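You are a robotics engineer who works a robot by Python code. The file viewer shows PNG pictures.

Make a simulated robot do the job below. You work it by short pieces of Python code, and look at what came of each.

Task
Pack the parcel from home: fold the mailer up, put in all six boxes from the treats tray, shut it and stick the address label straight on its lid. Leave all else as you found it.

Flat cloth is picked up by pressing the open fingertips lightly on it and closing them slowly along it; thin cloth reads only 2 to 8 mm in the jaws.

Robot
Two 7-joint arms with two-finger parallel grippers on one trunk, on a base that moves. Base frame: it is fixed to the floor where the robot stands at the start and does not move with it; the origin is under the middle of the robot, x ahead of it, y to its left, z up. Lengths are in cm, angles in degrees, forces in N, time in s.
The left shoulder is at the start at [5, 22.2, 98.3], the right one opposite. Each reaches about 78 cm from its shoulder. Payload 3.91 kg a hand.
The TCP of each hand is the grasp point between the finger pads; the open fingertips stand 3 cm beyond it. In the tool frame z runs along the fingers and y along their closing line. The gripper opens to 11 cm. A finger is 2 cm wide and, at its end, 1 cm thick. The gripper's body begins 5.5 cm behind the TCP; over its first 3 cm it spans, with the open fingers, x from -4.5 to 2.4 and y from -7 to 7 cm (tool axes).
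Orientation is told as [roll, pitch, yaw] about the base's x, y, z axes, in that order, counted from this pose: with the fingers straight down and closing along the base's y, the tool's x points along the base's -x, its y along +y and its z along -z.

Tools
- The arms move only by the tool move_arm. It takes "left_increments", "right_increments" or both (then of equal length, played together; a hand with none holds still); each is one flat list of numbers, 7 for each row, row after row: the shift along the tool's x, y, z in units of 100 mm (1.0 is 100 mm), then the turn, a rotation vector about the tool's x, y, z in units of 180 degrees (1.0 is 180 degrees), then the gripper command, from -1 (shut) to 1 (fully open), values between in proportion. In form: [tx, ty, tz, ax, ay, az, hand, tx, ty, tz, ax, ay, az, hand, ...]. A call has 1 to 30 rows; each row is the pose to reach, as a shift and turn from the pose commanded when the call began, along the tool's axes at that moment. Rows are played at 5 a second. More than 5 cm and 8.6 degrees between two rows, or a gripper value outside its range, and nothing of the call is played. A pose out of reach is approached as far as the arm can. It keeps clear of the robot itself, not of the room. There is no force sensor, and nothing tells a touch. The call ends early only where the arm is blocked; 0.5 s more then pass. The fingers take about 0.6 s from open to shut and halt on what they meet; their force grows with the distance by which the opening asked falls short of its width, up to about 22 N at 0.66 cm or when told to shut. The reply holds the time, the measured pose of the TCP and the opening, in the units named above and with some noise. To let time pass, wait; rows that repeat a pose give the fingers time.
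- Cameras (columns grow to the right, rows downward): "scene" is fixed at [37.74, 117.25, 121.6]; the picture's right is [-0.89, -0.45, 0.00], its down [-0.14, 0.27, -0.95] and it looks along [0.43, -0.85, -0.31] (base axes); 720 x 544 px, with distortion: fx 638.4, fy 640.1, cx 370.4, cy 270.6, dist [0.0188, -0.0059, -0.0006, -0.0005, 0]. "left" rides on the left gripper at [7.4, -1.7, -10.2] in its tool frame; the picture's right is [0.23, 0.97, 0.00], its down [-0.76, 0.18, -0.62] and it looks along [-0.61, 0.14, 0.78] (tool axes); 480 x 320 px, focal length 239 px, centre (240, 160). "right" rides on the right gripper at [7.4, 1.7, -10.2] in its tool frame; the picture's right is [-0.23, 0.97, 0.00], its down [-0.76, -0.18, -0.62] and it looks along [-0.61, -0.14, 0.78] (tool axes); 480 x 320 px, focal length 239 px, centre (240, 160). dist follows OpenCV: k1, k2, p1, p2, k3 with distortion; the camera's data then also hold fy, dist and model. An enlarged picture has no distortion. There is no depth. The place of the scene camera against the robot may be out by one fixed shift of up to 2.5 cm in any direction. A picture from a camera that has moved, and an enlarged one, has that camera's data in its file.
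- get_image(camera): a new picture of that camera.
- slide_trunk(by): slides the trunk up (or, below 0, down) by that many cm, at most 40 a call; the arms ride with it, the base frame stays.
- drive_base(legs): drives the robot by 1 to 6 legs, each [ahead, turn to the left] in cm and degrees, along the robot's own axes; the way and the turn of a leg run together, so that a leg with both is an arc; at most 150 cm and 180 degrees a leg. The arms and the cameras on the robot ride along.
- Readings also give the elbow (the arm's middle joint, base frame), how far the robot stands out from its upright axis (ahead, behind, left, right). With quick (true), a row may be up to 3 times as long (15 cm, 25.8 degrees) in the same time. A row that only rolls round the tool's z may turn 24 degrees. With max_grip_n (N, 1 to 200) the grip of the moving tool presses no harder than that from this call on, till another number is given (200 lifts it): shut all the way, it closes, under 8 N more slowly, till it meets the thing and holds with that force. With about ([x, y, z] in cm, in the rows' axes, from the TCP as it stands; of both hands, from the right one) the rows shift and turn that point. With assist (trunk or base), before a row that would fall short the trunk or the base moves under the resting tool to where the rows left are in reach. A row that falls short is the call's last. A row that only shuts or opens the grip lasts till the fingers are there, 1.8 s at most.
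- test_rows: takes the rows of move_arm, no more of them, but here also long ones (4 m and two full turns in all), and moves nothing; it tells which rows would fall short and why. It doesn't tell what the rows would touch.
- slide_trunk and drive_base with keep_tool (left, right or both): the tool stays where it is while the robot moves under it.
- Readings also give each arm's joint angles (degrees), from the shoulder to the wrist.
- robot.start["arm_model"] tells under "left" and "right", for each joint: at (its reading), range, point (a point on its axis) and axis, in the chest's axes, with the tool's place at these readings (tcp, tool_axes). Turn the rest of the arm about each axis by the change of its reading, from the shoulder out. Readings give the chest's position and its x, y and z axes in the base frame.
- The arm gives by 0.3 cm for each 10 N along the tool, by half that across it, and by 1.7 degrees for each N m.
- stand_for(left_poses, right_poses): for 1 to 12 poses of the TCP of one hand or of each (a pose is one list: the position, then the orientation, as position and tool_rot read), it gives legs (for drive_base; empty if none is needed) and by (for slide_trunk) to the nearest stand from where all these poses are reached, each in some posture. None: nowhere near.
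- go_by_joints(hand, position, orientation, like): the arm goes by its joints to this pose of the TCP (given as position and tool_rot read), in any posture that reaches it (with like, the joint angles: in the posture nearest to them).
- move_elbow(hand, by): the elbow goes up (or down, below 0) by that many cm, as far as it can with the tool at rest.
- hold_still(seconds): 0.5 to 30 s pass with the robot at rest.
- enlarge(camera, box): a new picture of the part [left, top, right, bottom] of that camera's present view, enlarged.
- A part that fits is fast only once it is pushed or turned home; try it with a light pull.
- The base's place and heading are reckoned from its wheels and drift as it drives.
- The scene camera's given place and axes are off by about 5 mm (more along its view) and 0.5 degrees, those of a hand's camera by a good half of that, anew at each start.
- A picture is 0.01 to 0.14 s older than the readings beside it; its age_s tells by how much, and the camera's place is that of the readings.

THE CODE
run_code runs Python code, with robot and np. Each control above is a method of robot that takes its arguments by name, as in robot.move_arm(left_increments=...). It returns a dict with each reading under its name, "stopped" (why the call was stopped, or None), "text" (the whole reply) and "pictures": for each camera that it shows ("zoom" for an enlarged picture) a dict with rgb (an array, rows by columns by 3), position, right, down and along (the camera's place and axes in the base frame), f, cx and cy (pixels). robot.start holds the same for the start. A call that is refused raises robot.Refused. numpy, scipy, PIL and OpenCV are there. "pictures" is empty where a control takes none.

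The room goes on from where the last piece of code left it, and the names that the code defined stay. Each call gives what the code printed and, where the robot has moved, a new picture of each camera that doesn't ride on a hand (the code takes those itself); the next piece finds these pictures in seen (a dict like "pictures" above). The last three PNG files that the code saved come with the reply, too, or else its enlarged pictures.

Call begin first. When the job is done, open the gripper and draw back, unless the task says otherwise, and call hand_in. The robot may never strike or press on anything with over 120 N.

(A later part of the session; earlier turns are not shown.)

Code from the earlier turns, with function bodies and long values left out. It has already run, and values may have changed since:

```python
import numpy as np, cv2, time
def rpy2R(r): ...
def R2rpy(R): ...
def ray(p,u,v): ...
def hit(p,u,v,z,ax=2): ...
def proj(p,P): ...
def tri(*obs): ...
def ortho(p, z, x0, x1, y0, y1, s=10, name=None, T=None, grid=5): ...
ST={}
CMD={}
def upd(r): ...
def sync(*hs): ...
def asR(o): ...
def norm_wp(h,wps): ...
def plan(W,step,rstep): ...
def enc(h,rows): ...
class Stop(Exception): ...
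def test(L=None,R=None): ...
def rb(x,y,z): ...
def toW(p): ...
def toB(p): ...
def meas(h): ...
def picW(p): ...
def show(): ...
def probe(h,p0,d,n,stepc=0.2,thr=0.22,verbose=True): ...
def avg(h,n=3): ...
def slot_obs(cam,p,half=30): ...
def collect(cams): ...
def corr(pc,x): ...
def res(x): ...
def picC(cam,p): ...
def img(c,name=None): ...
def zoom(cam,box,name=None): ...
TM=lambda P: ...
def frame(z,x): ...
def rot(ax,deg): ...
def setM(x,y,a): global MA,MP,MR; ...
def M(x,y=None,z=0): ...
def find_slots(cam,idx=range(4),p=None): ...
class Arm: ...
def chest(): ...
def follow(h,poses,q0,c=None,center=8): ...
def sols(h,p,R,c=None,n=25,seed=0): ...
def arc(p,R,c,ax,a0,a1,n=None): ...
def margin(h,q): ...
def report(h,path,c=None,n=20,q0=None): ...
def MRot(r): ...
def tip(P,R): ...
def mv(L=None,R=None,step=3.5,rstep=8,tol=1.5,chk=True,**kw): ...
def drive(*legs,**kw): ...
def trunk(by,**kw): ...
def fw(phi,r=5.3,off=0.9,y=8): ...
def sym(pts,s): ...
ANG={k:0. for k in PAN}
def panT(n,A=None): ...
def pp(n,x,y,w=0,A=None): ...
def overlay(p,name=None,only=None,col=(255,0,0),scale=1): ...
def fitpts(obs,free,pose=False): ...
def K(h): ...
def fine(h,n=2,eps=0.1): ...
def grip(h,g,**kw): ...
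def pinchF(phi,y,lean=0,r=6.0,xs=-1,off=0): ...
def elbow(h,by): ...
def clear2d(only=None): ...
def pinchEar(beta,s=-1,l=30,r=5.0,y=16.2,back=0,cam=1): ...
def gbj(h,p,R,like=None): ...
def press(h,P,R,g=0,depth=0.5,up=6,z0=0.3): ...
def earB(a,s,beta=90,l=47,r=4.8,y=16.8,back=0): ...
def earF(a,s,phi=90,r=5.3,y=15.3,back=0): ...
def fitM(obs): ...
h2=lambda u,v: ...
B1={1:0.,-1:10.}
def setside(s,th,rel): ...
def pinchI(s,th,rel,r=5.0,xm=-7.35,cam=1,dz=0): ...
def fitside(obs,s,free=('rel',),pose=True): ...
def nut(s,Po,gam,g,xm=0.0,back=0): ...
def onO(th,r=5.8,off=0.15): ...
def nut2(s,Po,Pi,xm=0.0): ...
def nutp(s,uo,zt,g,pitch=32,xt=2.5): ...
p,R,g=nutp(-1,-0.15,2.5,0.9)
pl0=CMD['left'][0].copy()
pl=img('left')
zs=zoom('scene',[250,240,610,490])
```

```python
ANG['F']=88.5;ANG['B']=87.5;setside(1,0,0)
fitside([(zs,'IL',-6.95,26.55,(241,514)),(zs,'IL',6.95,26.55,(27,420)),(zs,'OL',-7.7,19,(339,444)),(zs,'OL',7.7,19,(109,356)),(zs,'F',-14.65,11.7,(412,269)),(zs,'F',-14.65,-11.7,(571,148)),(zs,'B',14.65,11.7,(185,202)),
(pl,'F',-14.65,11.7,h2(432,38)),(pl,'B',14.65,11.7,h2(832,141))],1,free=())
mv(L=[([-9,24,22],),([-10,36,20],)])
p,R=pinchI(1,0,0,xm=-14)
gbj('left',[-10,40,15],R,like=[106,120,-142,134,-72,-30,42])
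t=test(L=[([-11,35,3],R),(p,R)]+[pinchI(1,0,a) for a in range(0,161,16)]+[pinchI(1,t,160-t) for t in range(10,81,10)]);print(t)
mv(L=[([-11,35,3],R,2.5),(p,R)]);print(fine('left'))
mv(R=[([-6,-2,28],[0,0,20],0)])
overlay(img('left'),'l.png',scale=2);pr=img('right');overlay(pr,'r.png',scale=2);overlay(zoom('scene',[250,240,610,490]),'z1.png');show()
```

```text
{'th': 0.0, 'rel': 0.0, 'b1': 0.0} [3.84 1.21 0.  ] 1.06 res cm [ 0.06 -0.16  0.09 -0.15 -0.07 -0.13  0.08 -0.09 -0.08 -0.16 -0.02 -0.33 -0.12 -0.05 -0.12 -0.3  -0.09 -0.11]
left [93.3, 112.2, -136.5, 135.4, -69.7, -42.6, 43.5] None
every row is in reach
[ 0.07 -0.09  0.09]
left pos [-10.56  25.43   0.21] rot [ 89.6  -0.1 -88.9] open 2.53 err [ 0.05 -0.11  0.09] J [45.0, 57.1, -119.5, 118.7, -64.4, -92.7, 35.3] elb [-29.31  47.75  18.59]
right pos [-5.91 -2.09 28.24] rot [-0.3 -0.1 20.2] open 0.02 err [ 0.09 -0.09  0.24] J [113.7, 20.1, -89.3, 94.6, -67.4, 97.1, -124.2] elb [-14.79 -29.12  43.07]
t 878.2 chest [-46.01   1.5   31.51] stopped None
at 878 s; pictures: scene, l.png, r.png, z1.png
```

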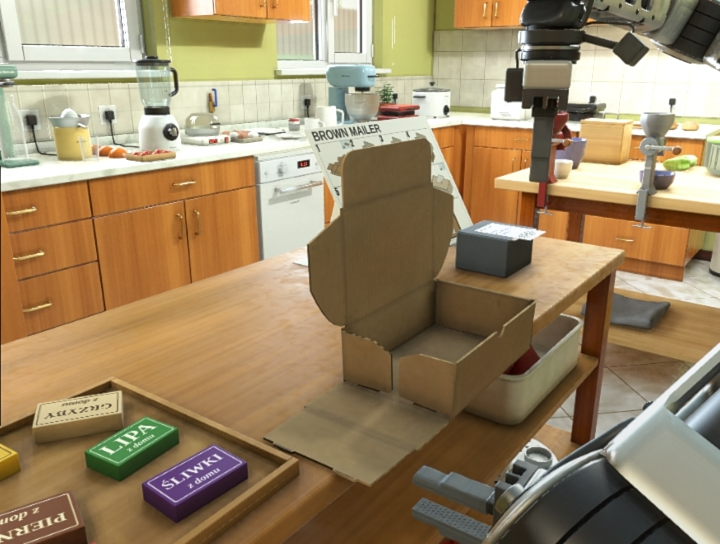

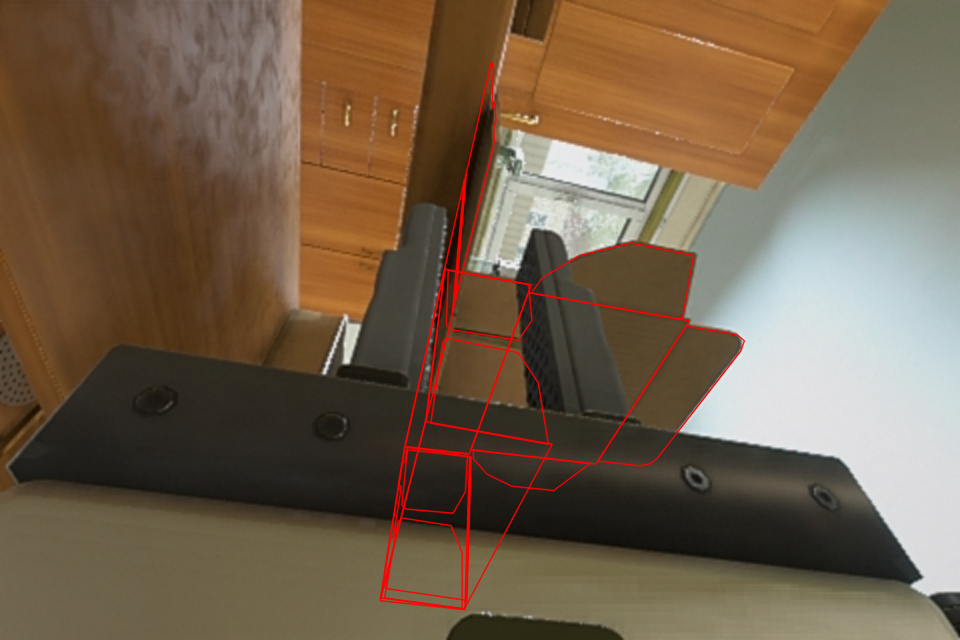

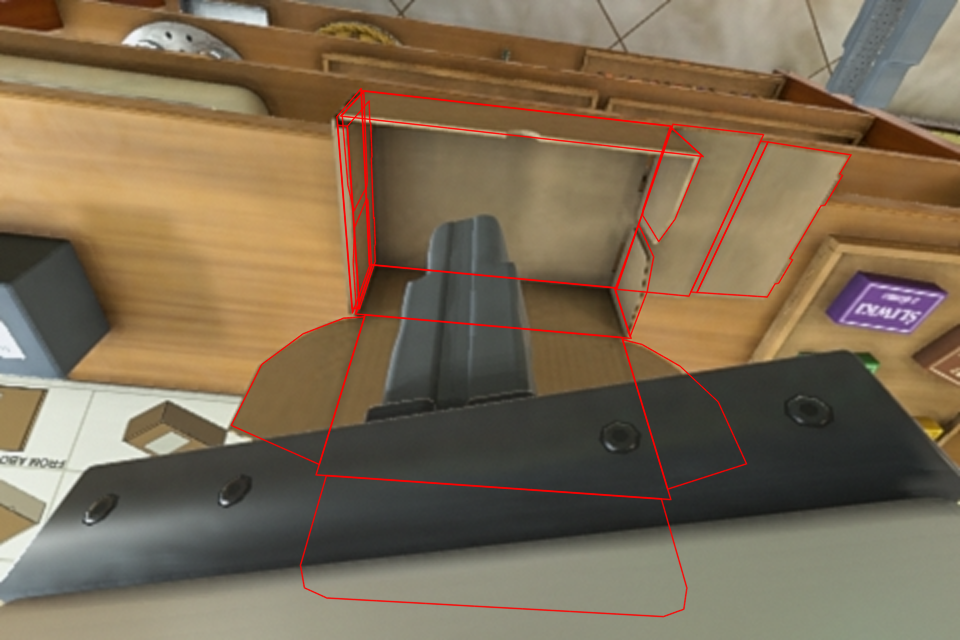

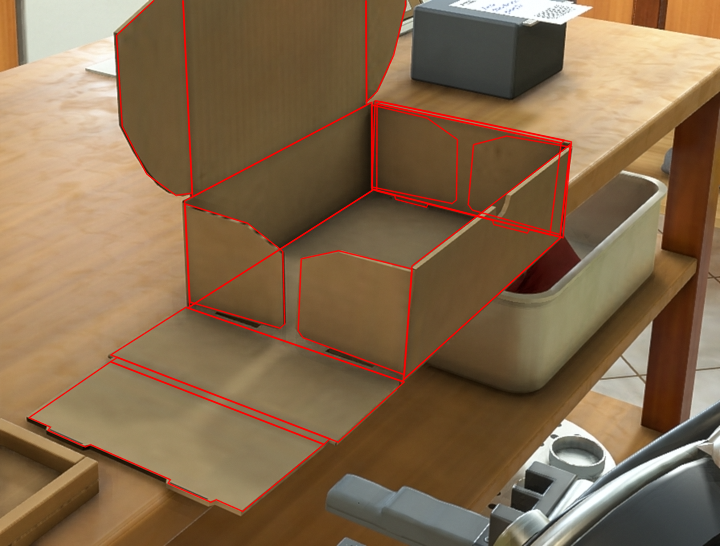

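```python
mv(L=[pinchI(1,0,0)],step=2);print(fine('left',1));print(grip('left',0))
W=[]
for a in list(range(6,157,6))+[160]:
    B1[1]=min(a*0.4,22+a*0.08);W.append(pinchI(1,0,a,dz=0.05))
mv(L=W[:13]);overlay(zoom('scene',[250,240,610,490]),'z1.png')
mv(L=W[13:]);setside(1,0,160);overlay(zoom('scene',[250,300,520,490]),'z2.png');show()
upd(robot.hold_still(seconds=12))
W=[]
for a in list(range(152,104,-7))+[104]:
    B1[1]=18+(a-104)*0.3;W.append(pinchI(1,0,a,dz=0.05))
mv(L=W);setside(1,0,104)
mv(L=[(None,None,g) for g in (1,2,2.5,2.5)])
mv(L=[pinchI(1,0,104,xm=-13.5)],step=2.5)
mv(L=[([-10,21.5,5],frame([1,0,0],[0,0,1]),5)])
pl=img('left');overlay(pl,'l.png',scale=2);zs=zoom('scene',[250,240,610,490]);overlay(zs,'z3.png')
```

```text
[ 0.03 -0.11 -0.02]
0.25
left pos [-3.75 15.78  2.3 ] rot [-90.1  19.8  91.2] open 0.25 err [ 0.03 -0.09  0.08] J [57.1, 36.8, -120.0, 113.5, -46.1, -97.8, -131.9] elb [-20.72  39.84  17.33]
right pos [-5.9  -2.09 28.24] rot [-0.3 -0.1 20.1] open 0.02 err [ 0.1  -0.09  0.24] J [113.7, 20.2, -89.2, 94.5, -67.4, 97.1, -124.2] elb [-14.82 -29.28  43.11]
t 886.8 chest [-45.99   1.31  31.47] stopped None
at 904 s; pictures: scene, z2.png, l.png, z3.png
```

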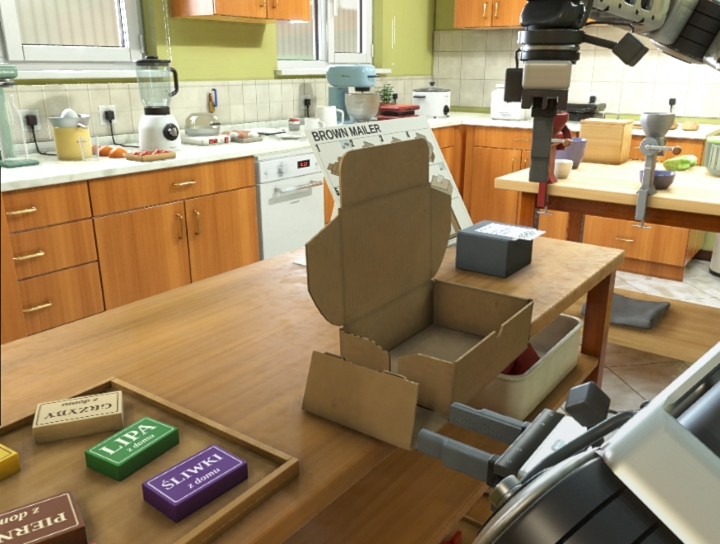

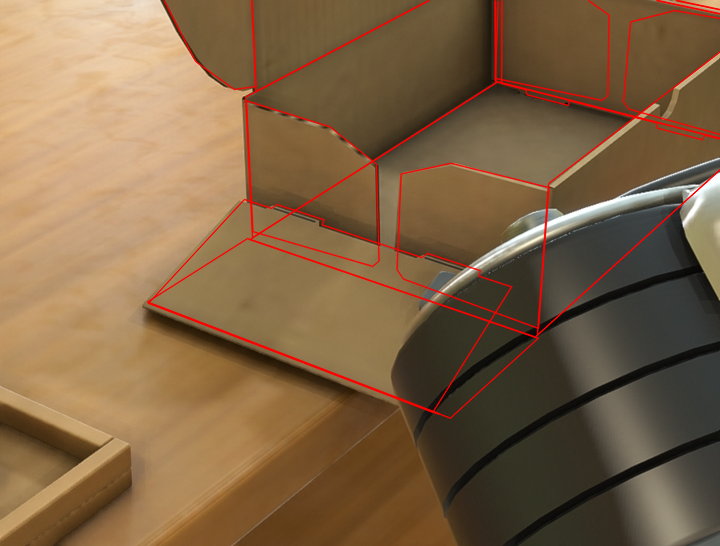

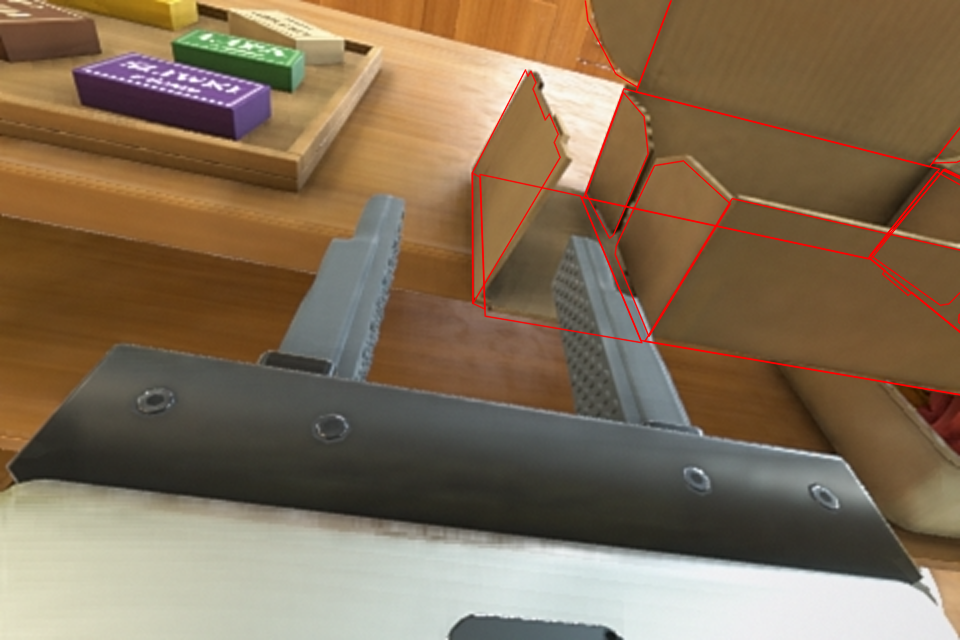

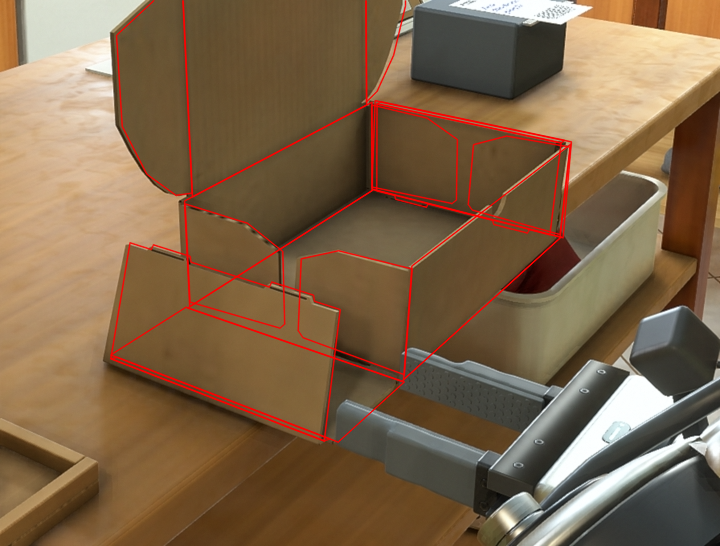

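```python
fitside([(pl,'F',-14.65,11.7,h2(733,197)),(pl,'F',-7.55,11.7,h2(651,337)),(pl,'IL',-6.95,26.55,h2(567,160)),(pl,'IL',6.95,26.55,h2(532,72)),(pl,'IL',-7.2,19.6,h2(473,298)),(pl,'OL',-7.7,19,h2(489,310)),
(zs,'F',-14.65,11.7,(409,269)),(zs,'F',-14.65,-11.7,(568,148)),(zs,'B',14.65,11.7,(181,202)),(zs,'IL',6.95,26.55,(127,245)),(zs,'IL',-6.95,26.55,(337,311))],1,free=('rel','b1'))
rel0=ANG['brL']+ANG['IL']
mv(R=[(M(0,-4,22),MRot([0,0,0]),3)])
press('right',M(0.5,-4),MRot([0,0,0]),g=3,depth=0.7,up=9)
RI=dict(r=3.9,xm=-7.9)
mv(L=[pinchI(1,0,rel0,r=3.9,xm=-13.5)+(2.2,),pinchI(1,0,rel0,**RI)],step=2.5);print(fine('left',1));print(grip('left',0))
path=[(t,rel0-(rel0-81)*max(0,(t-25))/57) for t in list(range(5,81,5))+[82]]
mv(L=[pinchI(1,t,r,dz=0.05,**RI) for t,r in path[:9]]);setside(1,*path[8])
overlay(img('left'),'l1.png',scale=2)
mv(L=[pinchI(1,t,r,dz=0.05,**RI) for t,r in path[9:]]);setside(1,*path[-1]);show()
overlay(img('left'),'l2.png',scale=2);overlay(zoom('scene',[250,240,610,490]),'z1.png')
```

```text
{'th': 0.0, 'rel': 105.4, 'b1': 5.7} [4.04 1.03 0.  ] 0.87 res cm [-0.11 -0.06 -0.33  0.02 -0.08  0.02 -0.17  0.07  0.08  0.18 -0.04  0.11 -0.05 -0.28  0.1  -0.41  0.06 -0.17  0.17 -0.18  0.07 -0.14]
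press [ 4.97 -2.99  0.37] e [0.5  0.06 0.11]
[-0.01  0.   -0.02]
0.19
left pos [-3.97 10.22  9.02] rot [-89.8  17.2  91.7] open 0.22 err [ 0.03  0.21 -0.02] J [62.2, 29.0, -114.5, 121.7, -37.6, -105.4, -146.3] elb [-17.57  36.41  18.15]
right pos [ 5.2  -3.31  3.31] rot [-0.3 -0.1  0.9] open 2.83 err [ 0.6  -0.35  0.82] J [87.8, 12.5, -105.2, 70.1, -86.9, 74.8, -123.4] elb [-11.26 -25.55  29.91]
t 915.0 chest [-46.06   1.32  31.45] stopped None
at 915 s; pictures: scene, l1.png, l2.png, z1.png
```

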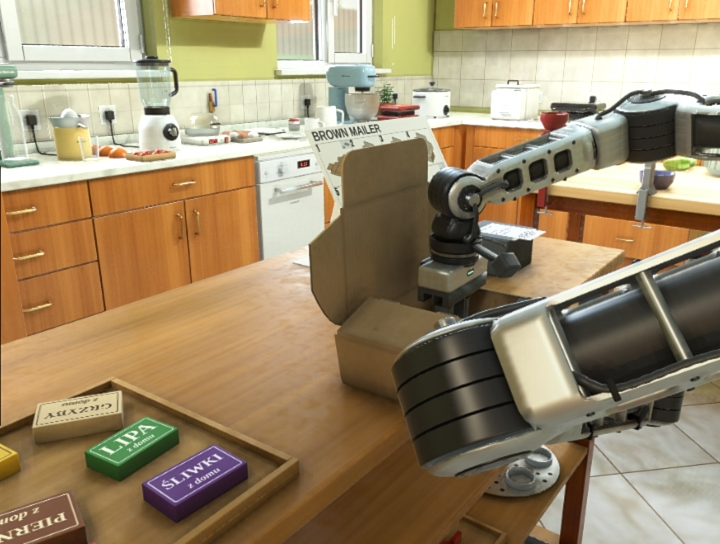

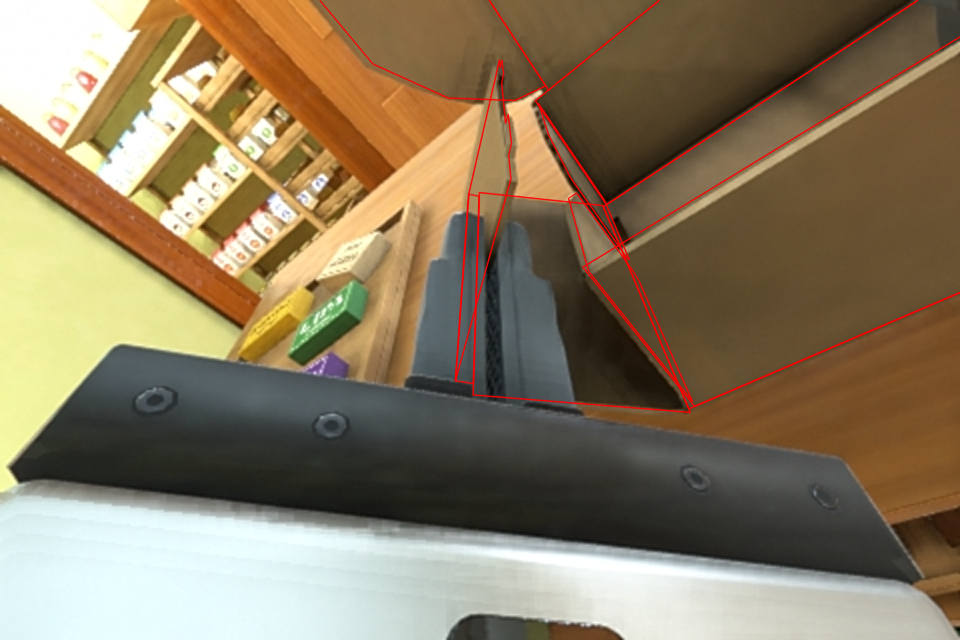

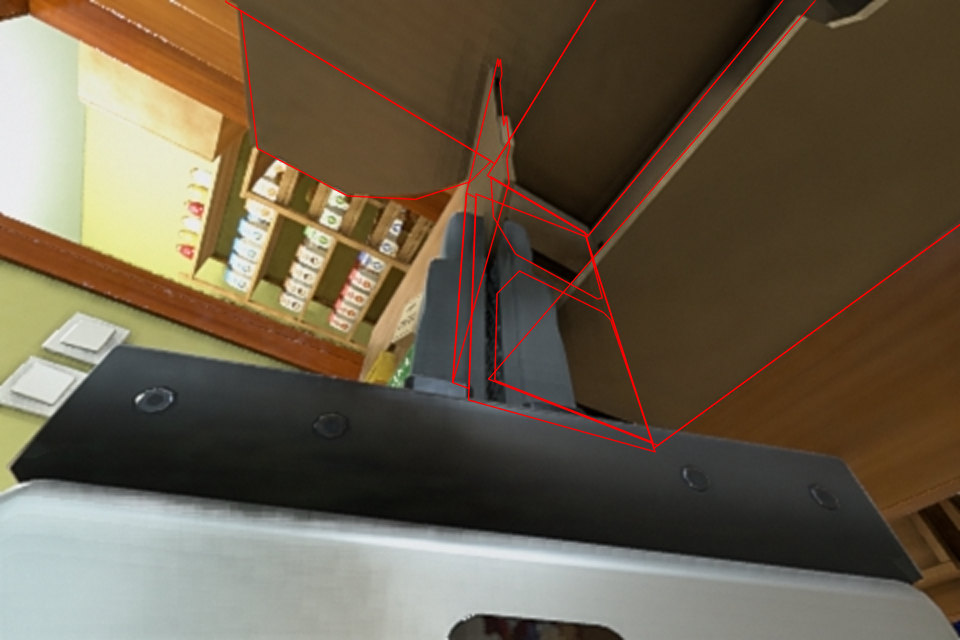

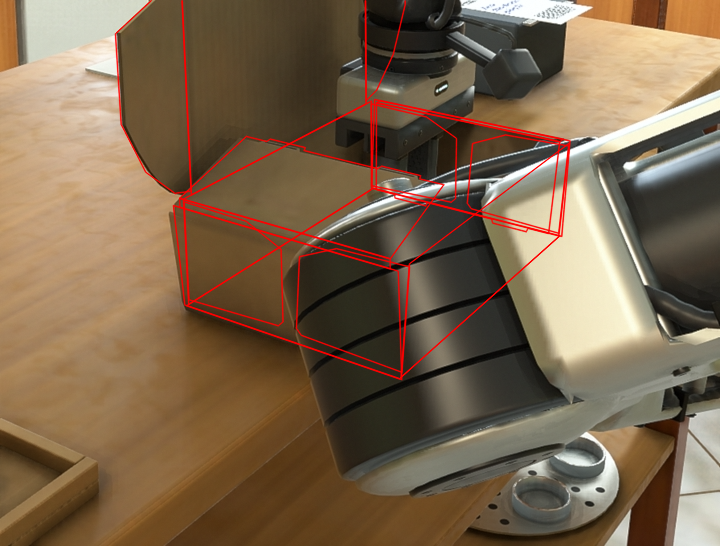

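```python
upd(robot.hold_still(seconds=14))
mv(L=[pinchI(1,t,r,dz=0.05,**RI) for t,r in [(77,84),(72,87),(66,90),(60,93),(55,95)]])
mv(L=[(None,None,g) for g in (0.7,1.2,1.5,1.5)])
mv(L=[pinchI(1,55,95,r=3.9,xm=-13.5)],step=1.5)
mv(L=[([-10,18,9],frame([1,0,0],[0,0,1]),7)])
setside(1,55,95)
pl=img('left');overlay(pl,'l2.png',scale=2)
mv(L=[([-10,38,14],None,8)])
gbj('left',[-8,38,22],[-25,0,0],like=[95,75,-85,99,-60,85,-155])
zs=zoom('scene',[250,240,610,490]);overlay(zs,'z1.png');overlay(img('left'),'l3.png',scale=2);show()
```

```text
left [75.6, 81.4, -59.4, 100.2, -65.3, 97.3, -156.6] None
left pos [-8.05 38.   22.04] rot [-25.1  -0.1   0.2] open 7.96 err [0. 0. 0.] J [75.6, 81.4, -59.4, 100.2, -65.3, 97.3, -156.6] elb [-34.83  52.59  31.02]
right pos [ 5.08 -2.81  3.45] rot [ 0.  -0.1  1.1] open 3.0 err [0.47 0.15 0.96] J [88.5, 12.0, -106.5, 70.0, -85.6, 73.7, -123.4] elb [-11.62 -25.13  30.31]
t 942.9 chest [-46.18   1.4   31.48] stopped None
at 943 s; pictures: scene, l2.png, z1.png, l3.png
```

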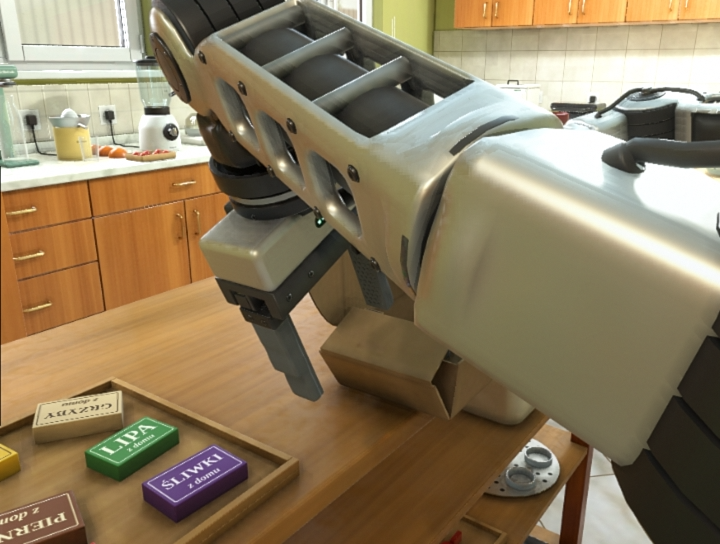

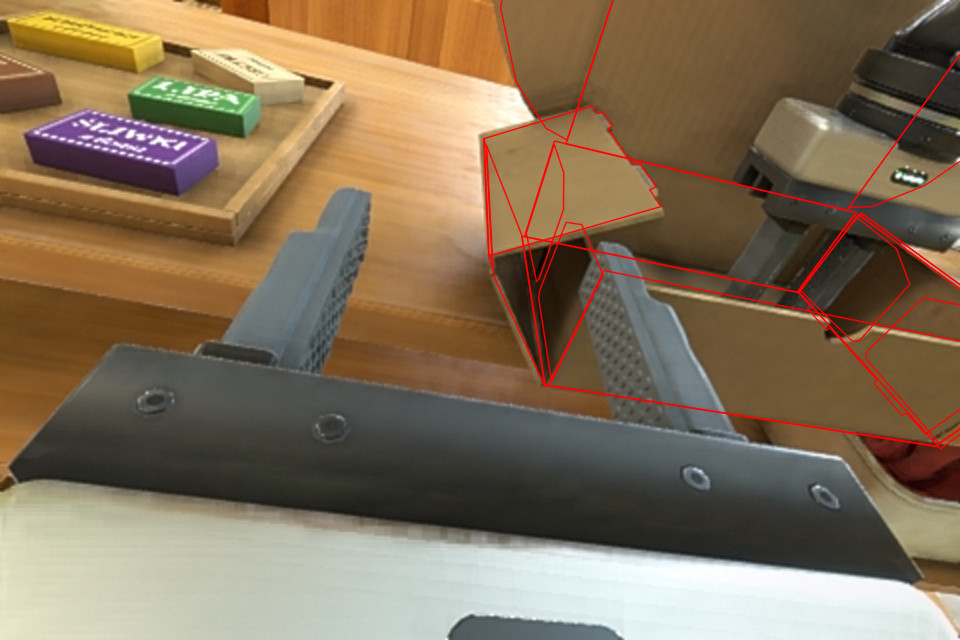

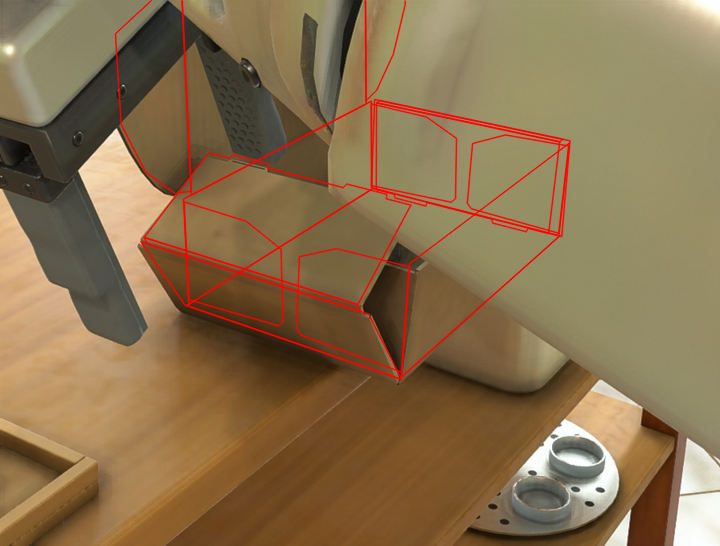

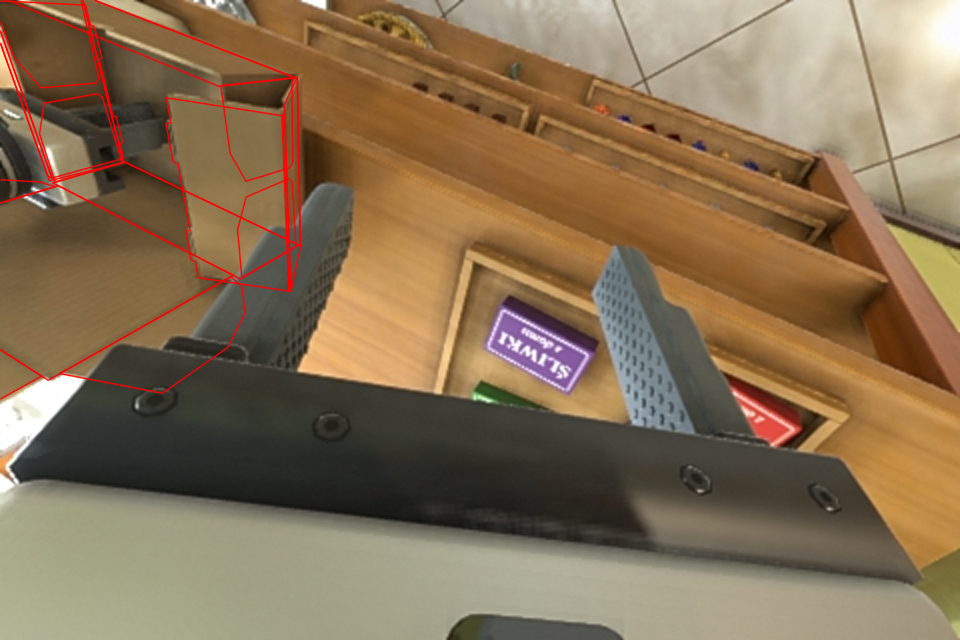

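```python
setM(4.0,1.15,0.9);ANG['F']=85.5;B1[1]=12
def nutq(s,Po,gam,g,back=0,pitch=32,xt=2.5):
    G=np.radians(gam);inw=np.array([0,-s,0.]);up=np.array([0,0,1.])
    R=rot('x',-s*gam)@rot('y',-pitch)@frame([0,0,-1],[-1,0,0]);c=np.cos(G)*inw+np.sin(G)*up
    t=np.sin(G)*inw-np.cos(G)*up
    P=np.array([xt,11.8*s,0])+Po[0]*inw+Po[1]*up+c*g/2-t*(0.5+back)-3*R[:,2]
    return (M(P),MR@R,g)
def nutq2(s,Po,Pi):
    d=np.array(Pi,float)-Po;return nutq(s,Po,np.degrees(np.arctan2(d[1],d[0])),np.linalg.norm(d))
P1=[nutq(1,onO(55,off=0.9),55,7.6,back=7),nutq(1,onO(55,off=0.9),55,7.6)]
P2=[nutq(1,onO(t),55-15*(t-55)/35,7.6) for t in range(55,91,5)]
P3=[nutq2(1,np.array(a),b) for a,b in [((-0.1,5.9),(5.3,9)),((-0.1,5.9),(5,7.6)),((-0.15,5.9),(4.6,5.9)),((-0.15,4.6),(4,4.6)),((-0.15,3.6),(3.2,3.6)),((-0.15,2.9),(2.2,2.9)),((-0.15,2.2),(1.3,2.2))]]
print(P1[1][1][:,2],P1[1][0])
t=test(L=P1+P2+P3);print(t)
if 'fall short' not in t:
    mv(L=P1);print(fine('left',1));overlay(img('left'),'l1.png',scale=2)
    mv(L=P2,step=1);print(fine('left',1));setside(1,90,95);overlay(img('left'),'l2.png',scale=2);overlay(zoom('scene',[250,240,610,490]),'z1.png');show()
```

```text
[ 0.54 -0.69 -0.49] [ 4.66 17.34  9.21]
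every row is in reach
[-0.    0.12  0.15]
[-0.    0.12  0.25]
left pos [ 4.73 12.28 10.94] rot [-44.6 -24.3  22.4] open 7.59 err [-0.    0.12  0.25] J [65.8, 51.3, -75.8, 110.6, -119.5, 42.5, -104.4] elb [-22.27  45.69  23.44]
right pos [ 5.09 -2.82  3.45] rot [-0.1 -0.2  1.1] open 3.0 err [0.49 0.14 0.96] J [88.7, 12.1, -106.4, 70.1, -85.5, 73.9, -123.3] elb [-11.17 -25.08  30.  ]
t 948.0 chest [-46.18   1.31  31.27] stopped None
at 948 s; pictures: scene, l1.png, l2.png, z1.png
```

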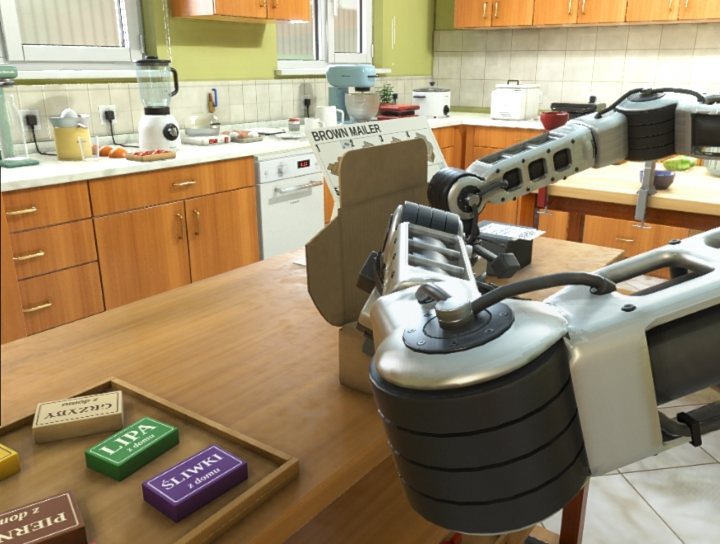

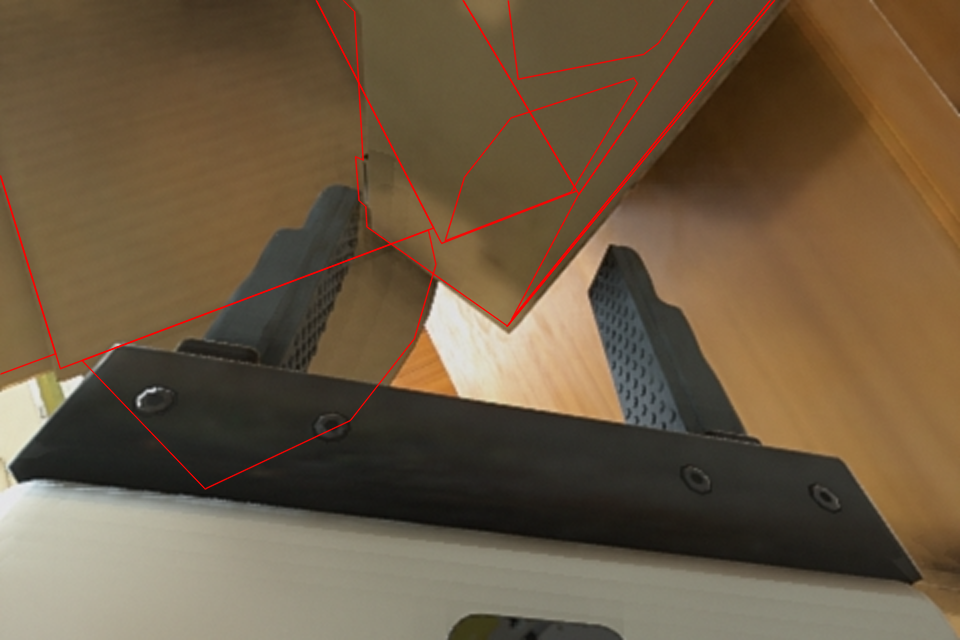

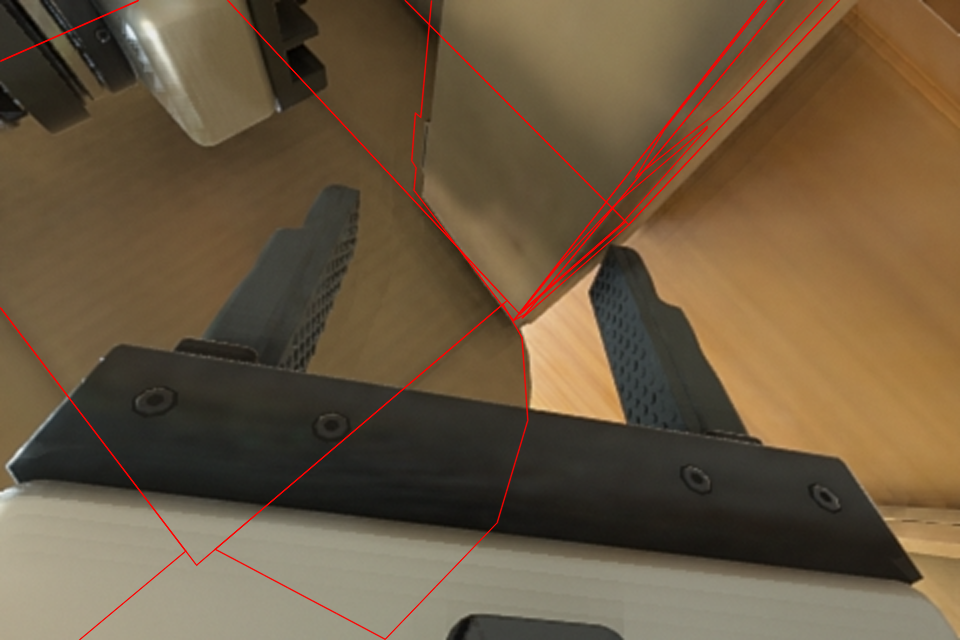

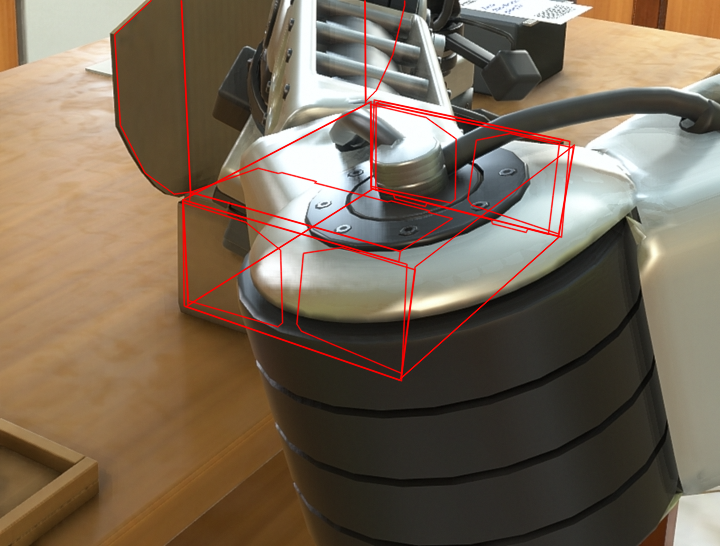

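```python
mv(L=P3[:4],step=0.7,rstep=4);setside(1,90,131);overlay(img('left'),'l1.png',scale=2);print(meas('left')[0]-CMD['left'][0])
mv(L=P3[4:],step=0.5);print(ST['left_opening'],meas('left')[0]-CMD['left'][0])
p,R,g=nutq(1,np.array([-0.15,2.0]),0,0.9)
mv(L=[(p,R,0.9),(p,R,0),(p,R,0)]);print(ST['left_opening'])
mv(L=[(p,R,1.1),(p,R,1.1),(p,R,1.1)]);print(ST['left_opening'],p)
img('left','l2.png');zoom('scene',[250,240,610,490],'z1.png');show()
```

```text
[0.22 0.03 0.11]
1.57 [ 0.38 -0.22  0.44]
0.93
1.31 [ 4.73 12.66  5.04]
left pos [ 5.08 12.38  5.02] rot [ -0.9 -32.2   0.9] open 1.31 err [ 0.35 -0.28 -0.02] J [74.1, 34.6, -89.9, 104.5, -136.2, 75.0, -103.0] elb [-16.29  38.7   24.3 ]
right pos [ 5.   -2.92  3.34] rot [-0.1 -0.2  1. ] open 2.9 err [0.4  0.05 0.85] J [88.8, 12.1, -106.4, 70.1, -85.5, 74.0, -123.3] elb [-11.16 -25.32  30.08]
t 955.5 chest [-46.11   1.31  31.33] stopped None
at 956 s; pictures: scene, l1.png, l2.png, z1.png
```

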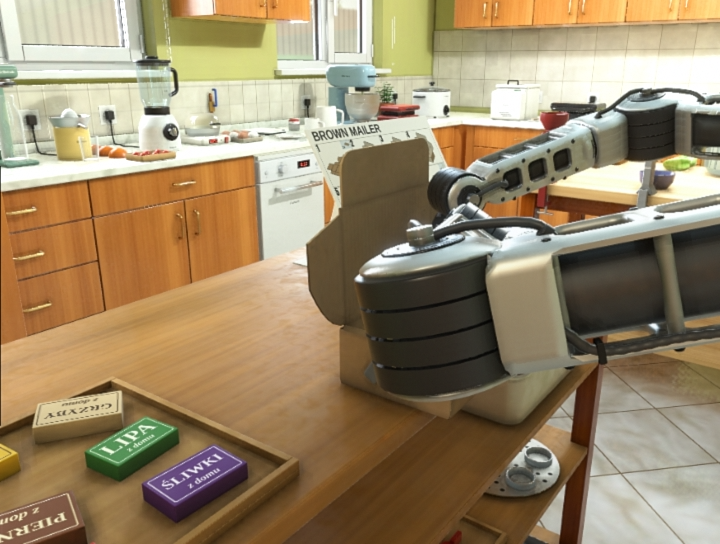

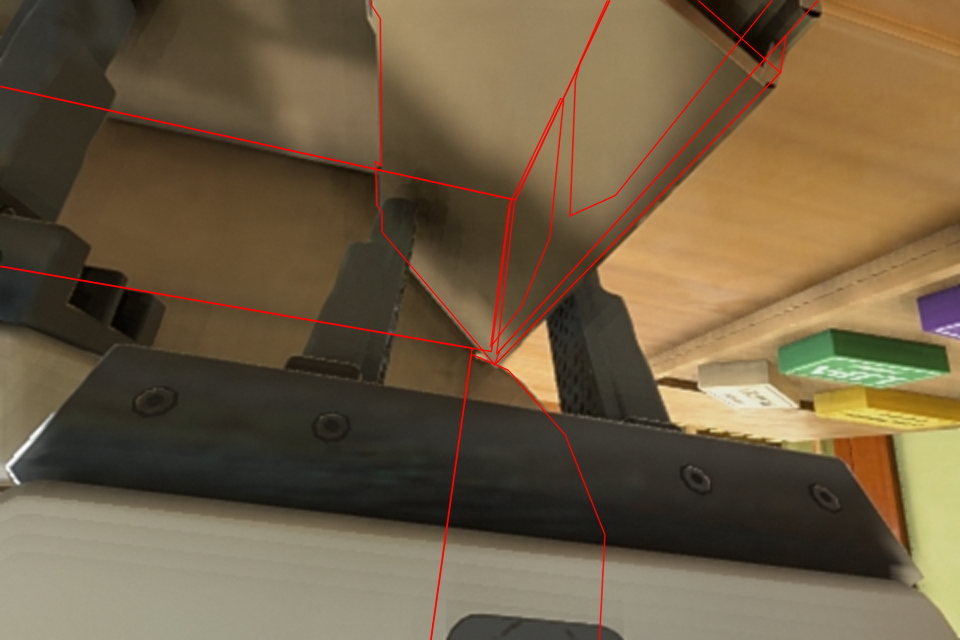

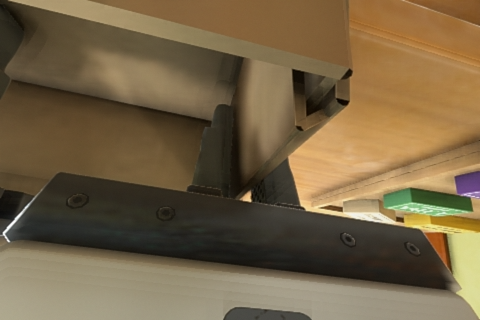

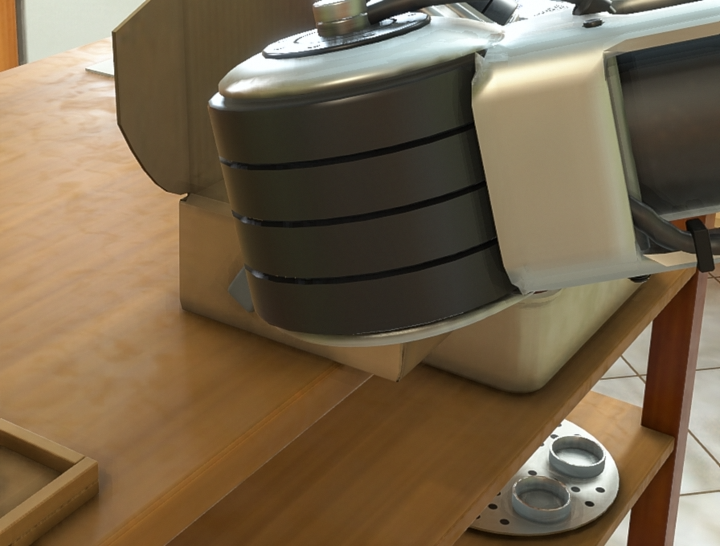

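```python
for dz in (0.5,0.9,1.2,1.5,1.8,2.05):
    mv(L=[(p-[0,0,dz],R,0.8)]);e=meas('left')[0]-CMD['left'][0];print(dz,e,meas('left')[0],ST['left_opening'])
    if e[2]>0.85 or meas('left')[0][2]<3.75:break
print(grip('left',0),meas('left')[0])
img('left','l1.png');zoom('left',[250,70,400,170],'l2.png');
```

```text
0.5 [ 0.3  -0.17  0.4 ] [ 5.03 12.49  4.94] 1.06
0.9 [ 0.22 -0.13  0.54] [ 4.95 12.53  4.68] 0.99
1.2 [ 0.22 -0.22  0.43] [ 4.95 12.44  4.27] 0.99
1.5 [ 0.3  -0.13  0.63] [ 5.03 12.53  4.17] 1.0
1.8 [ 0.22 -0.23  0.87] [ 4.95 12.43  4.11] 0.99
0.87 [ 4.94 12.45  4.09]
at 960 s; pictures: scene, l1.png, l2.png
```

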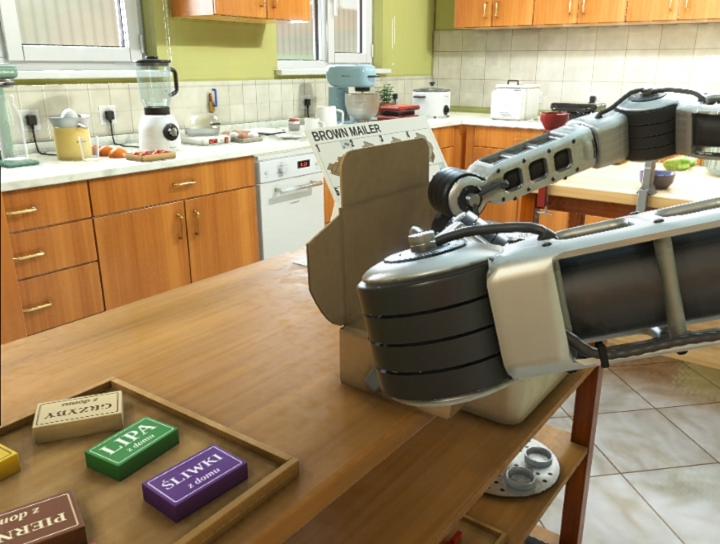

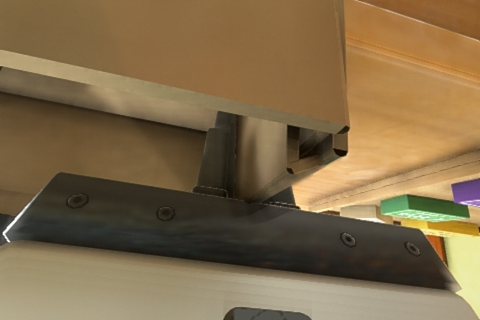

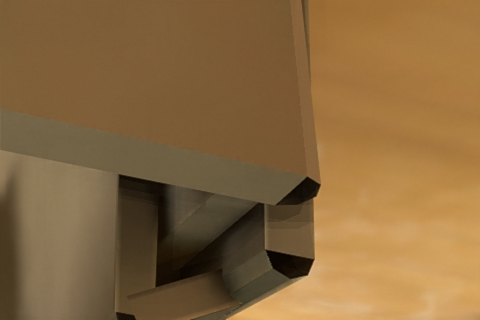

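```python
print(grip('left',1.05),meas('left')[0])
for dz in (2.0,2.2,2.4):
    mv(L=[(p-[0,0,dz],R,1.05)],tol=2);e=meas('left')[0]-CMD['left'][0];print(dz,e,meas('left')[0],ST['left_opening'])
    if e[2]>1.25 or meas('left')[0][2]<3.8:break
img('left','l1.png');zoom('left',[250,90,400,190],'l2.png');
```

```text
1.27 [ 5.03 12.41  3.87]
2.0 [ 0.29 -0.24  0.83] [ 5.02 12.42  3.87] 1.26
2.2 [ 0.28 -0.24  1.03] [ 5.01 12.42  3.87] 1.26
2.4 [ 0.29 -0.24  1.22] [ 5.02 12.42  3.86] 1.27
at 962 s; pictures: scene, l1.png, l2.png
```

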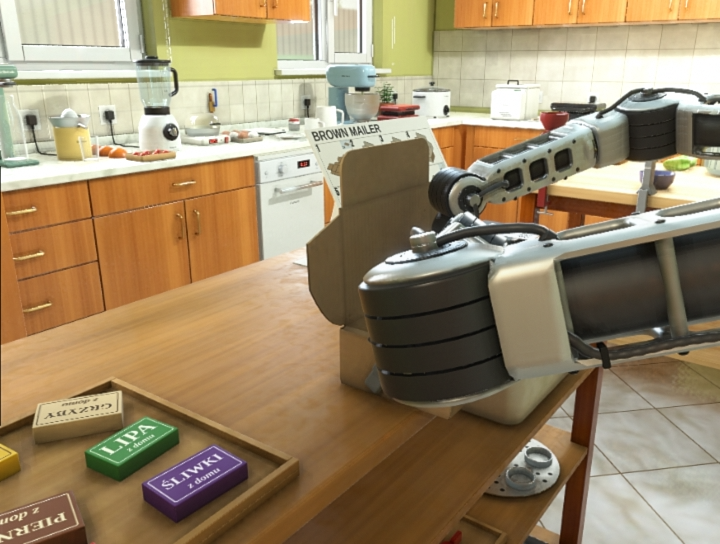

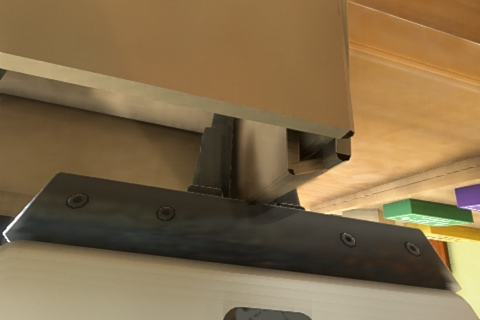

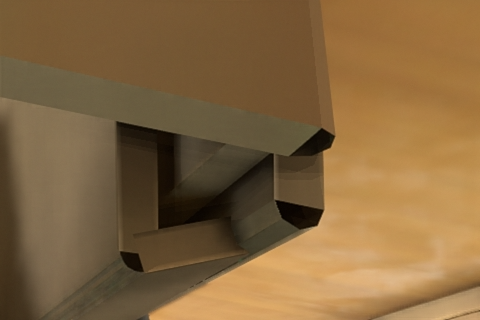

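```python
mv(L=[(p-[0,0,2.1],R,1.05)],tol=2)
print(grip('left',0,tol=2),meas('left')[0]);upd(robot.hold_still(seconds=1));print(ST['left_opening'],meas('left')[0])
mv(L=[(p-[0,0,2.45],R,0)],tol=2);upd(robot.hold_still(seconds=1));print(ST['left_opening'],meas('left')[0])
img('left','l1.png');zoom('left',[250,90,400,190],'l2.png');
```

```text
0.95 [ 4.99 12.53  3.93]
0.91 [ 4.99 12.55  3.92]
0.92 [ 5.   12.55  3.88]
at 966 s; pictures: scene, l1.png, l2.png
```

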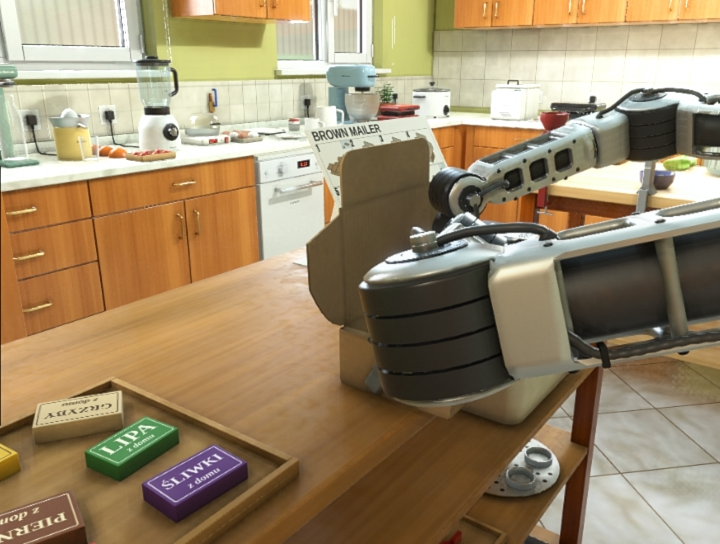

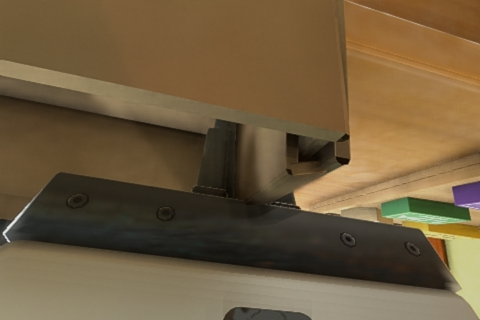

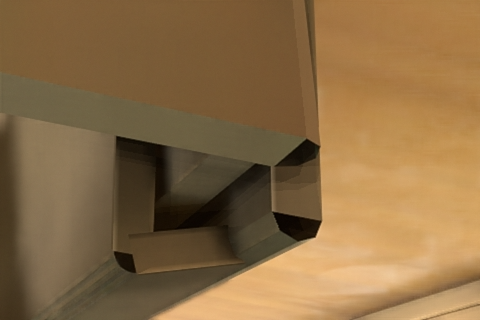

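```python
print(grip('left',0,tol=2,max_grip_n=7));upd(robot.hold_still(seconds=1.5));print(ST['left_opening'],meas('left')[0])
mv(L=[(p-[0,0,2.6],R,0)],tol=2);upd(robot.hold_still(seconds=1));print(ST['left_opening'],meas('left')[0])
zoom('left',[250,90,400,190],'l1.png')
print(grip('left',0,tol=2,max_grip_n=200));upd(robot.hold_still(seconds=1.5));print(ST['left_opening'],meas('left')[0])
zoom('left',[250,90,400,190],'l2.png');
```

```text
0.96
0.96 [ 4.98 12.48  3.86]
0.96 [ 4.98 12.48  3.85]
0.95
0.94 [ 4.98 12.51  3.85]
at 972 s; pictures: scene, l1.png, l2.png
```

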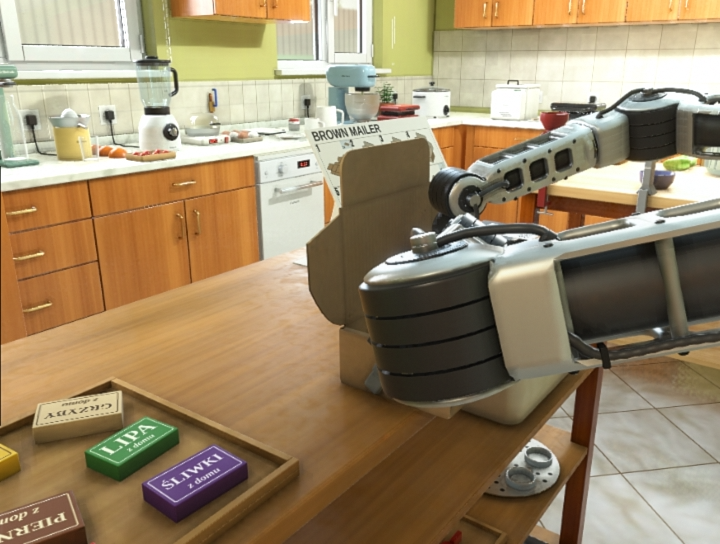

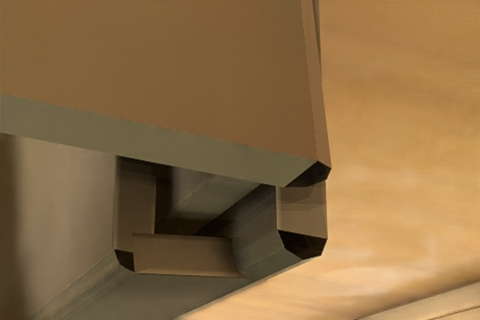

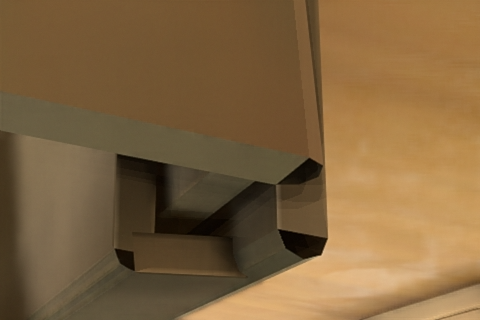

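```python
mv(L=[(p-[0,0,2.3],R,0)],tol=2)
upd(robot.hold_still(seconds=30))
mv(L=[(None,None,g) for g in (1.1,1.5,2,3,3)],tol=2)
mv(L=[(p-[0,0,1],R,3),(p+[0,0,1],R,3)],step=0.5);upd(robot.hold_still(seconds=2))
img('left','l1.png')
mv(L=[(p+[-2,0,9],R,3),([-6,22,22],[0,0,0],3),([-8,22,36],[0,-10,0],0)])
mv(R=[(M(0.5,-4,15),),([-4,-6,20],[0,0,0],0)])
mv(R=[([-1,-3,17],[0,0,35],0)]) if False else None
B1[1]=85;setside(1,90,180)
pr=img('right');overlay(pr,'r.png',scale=2);zs=zoom('scene',[280,240,580,460]);overlay(zs,'z1.png')
```

```text
at 1013 s; pictures: scene, l1.png, r.png, z1.png
```

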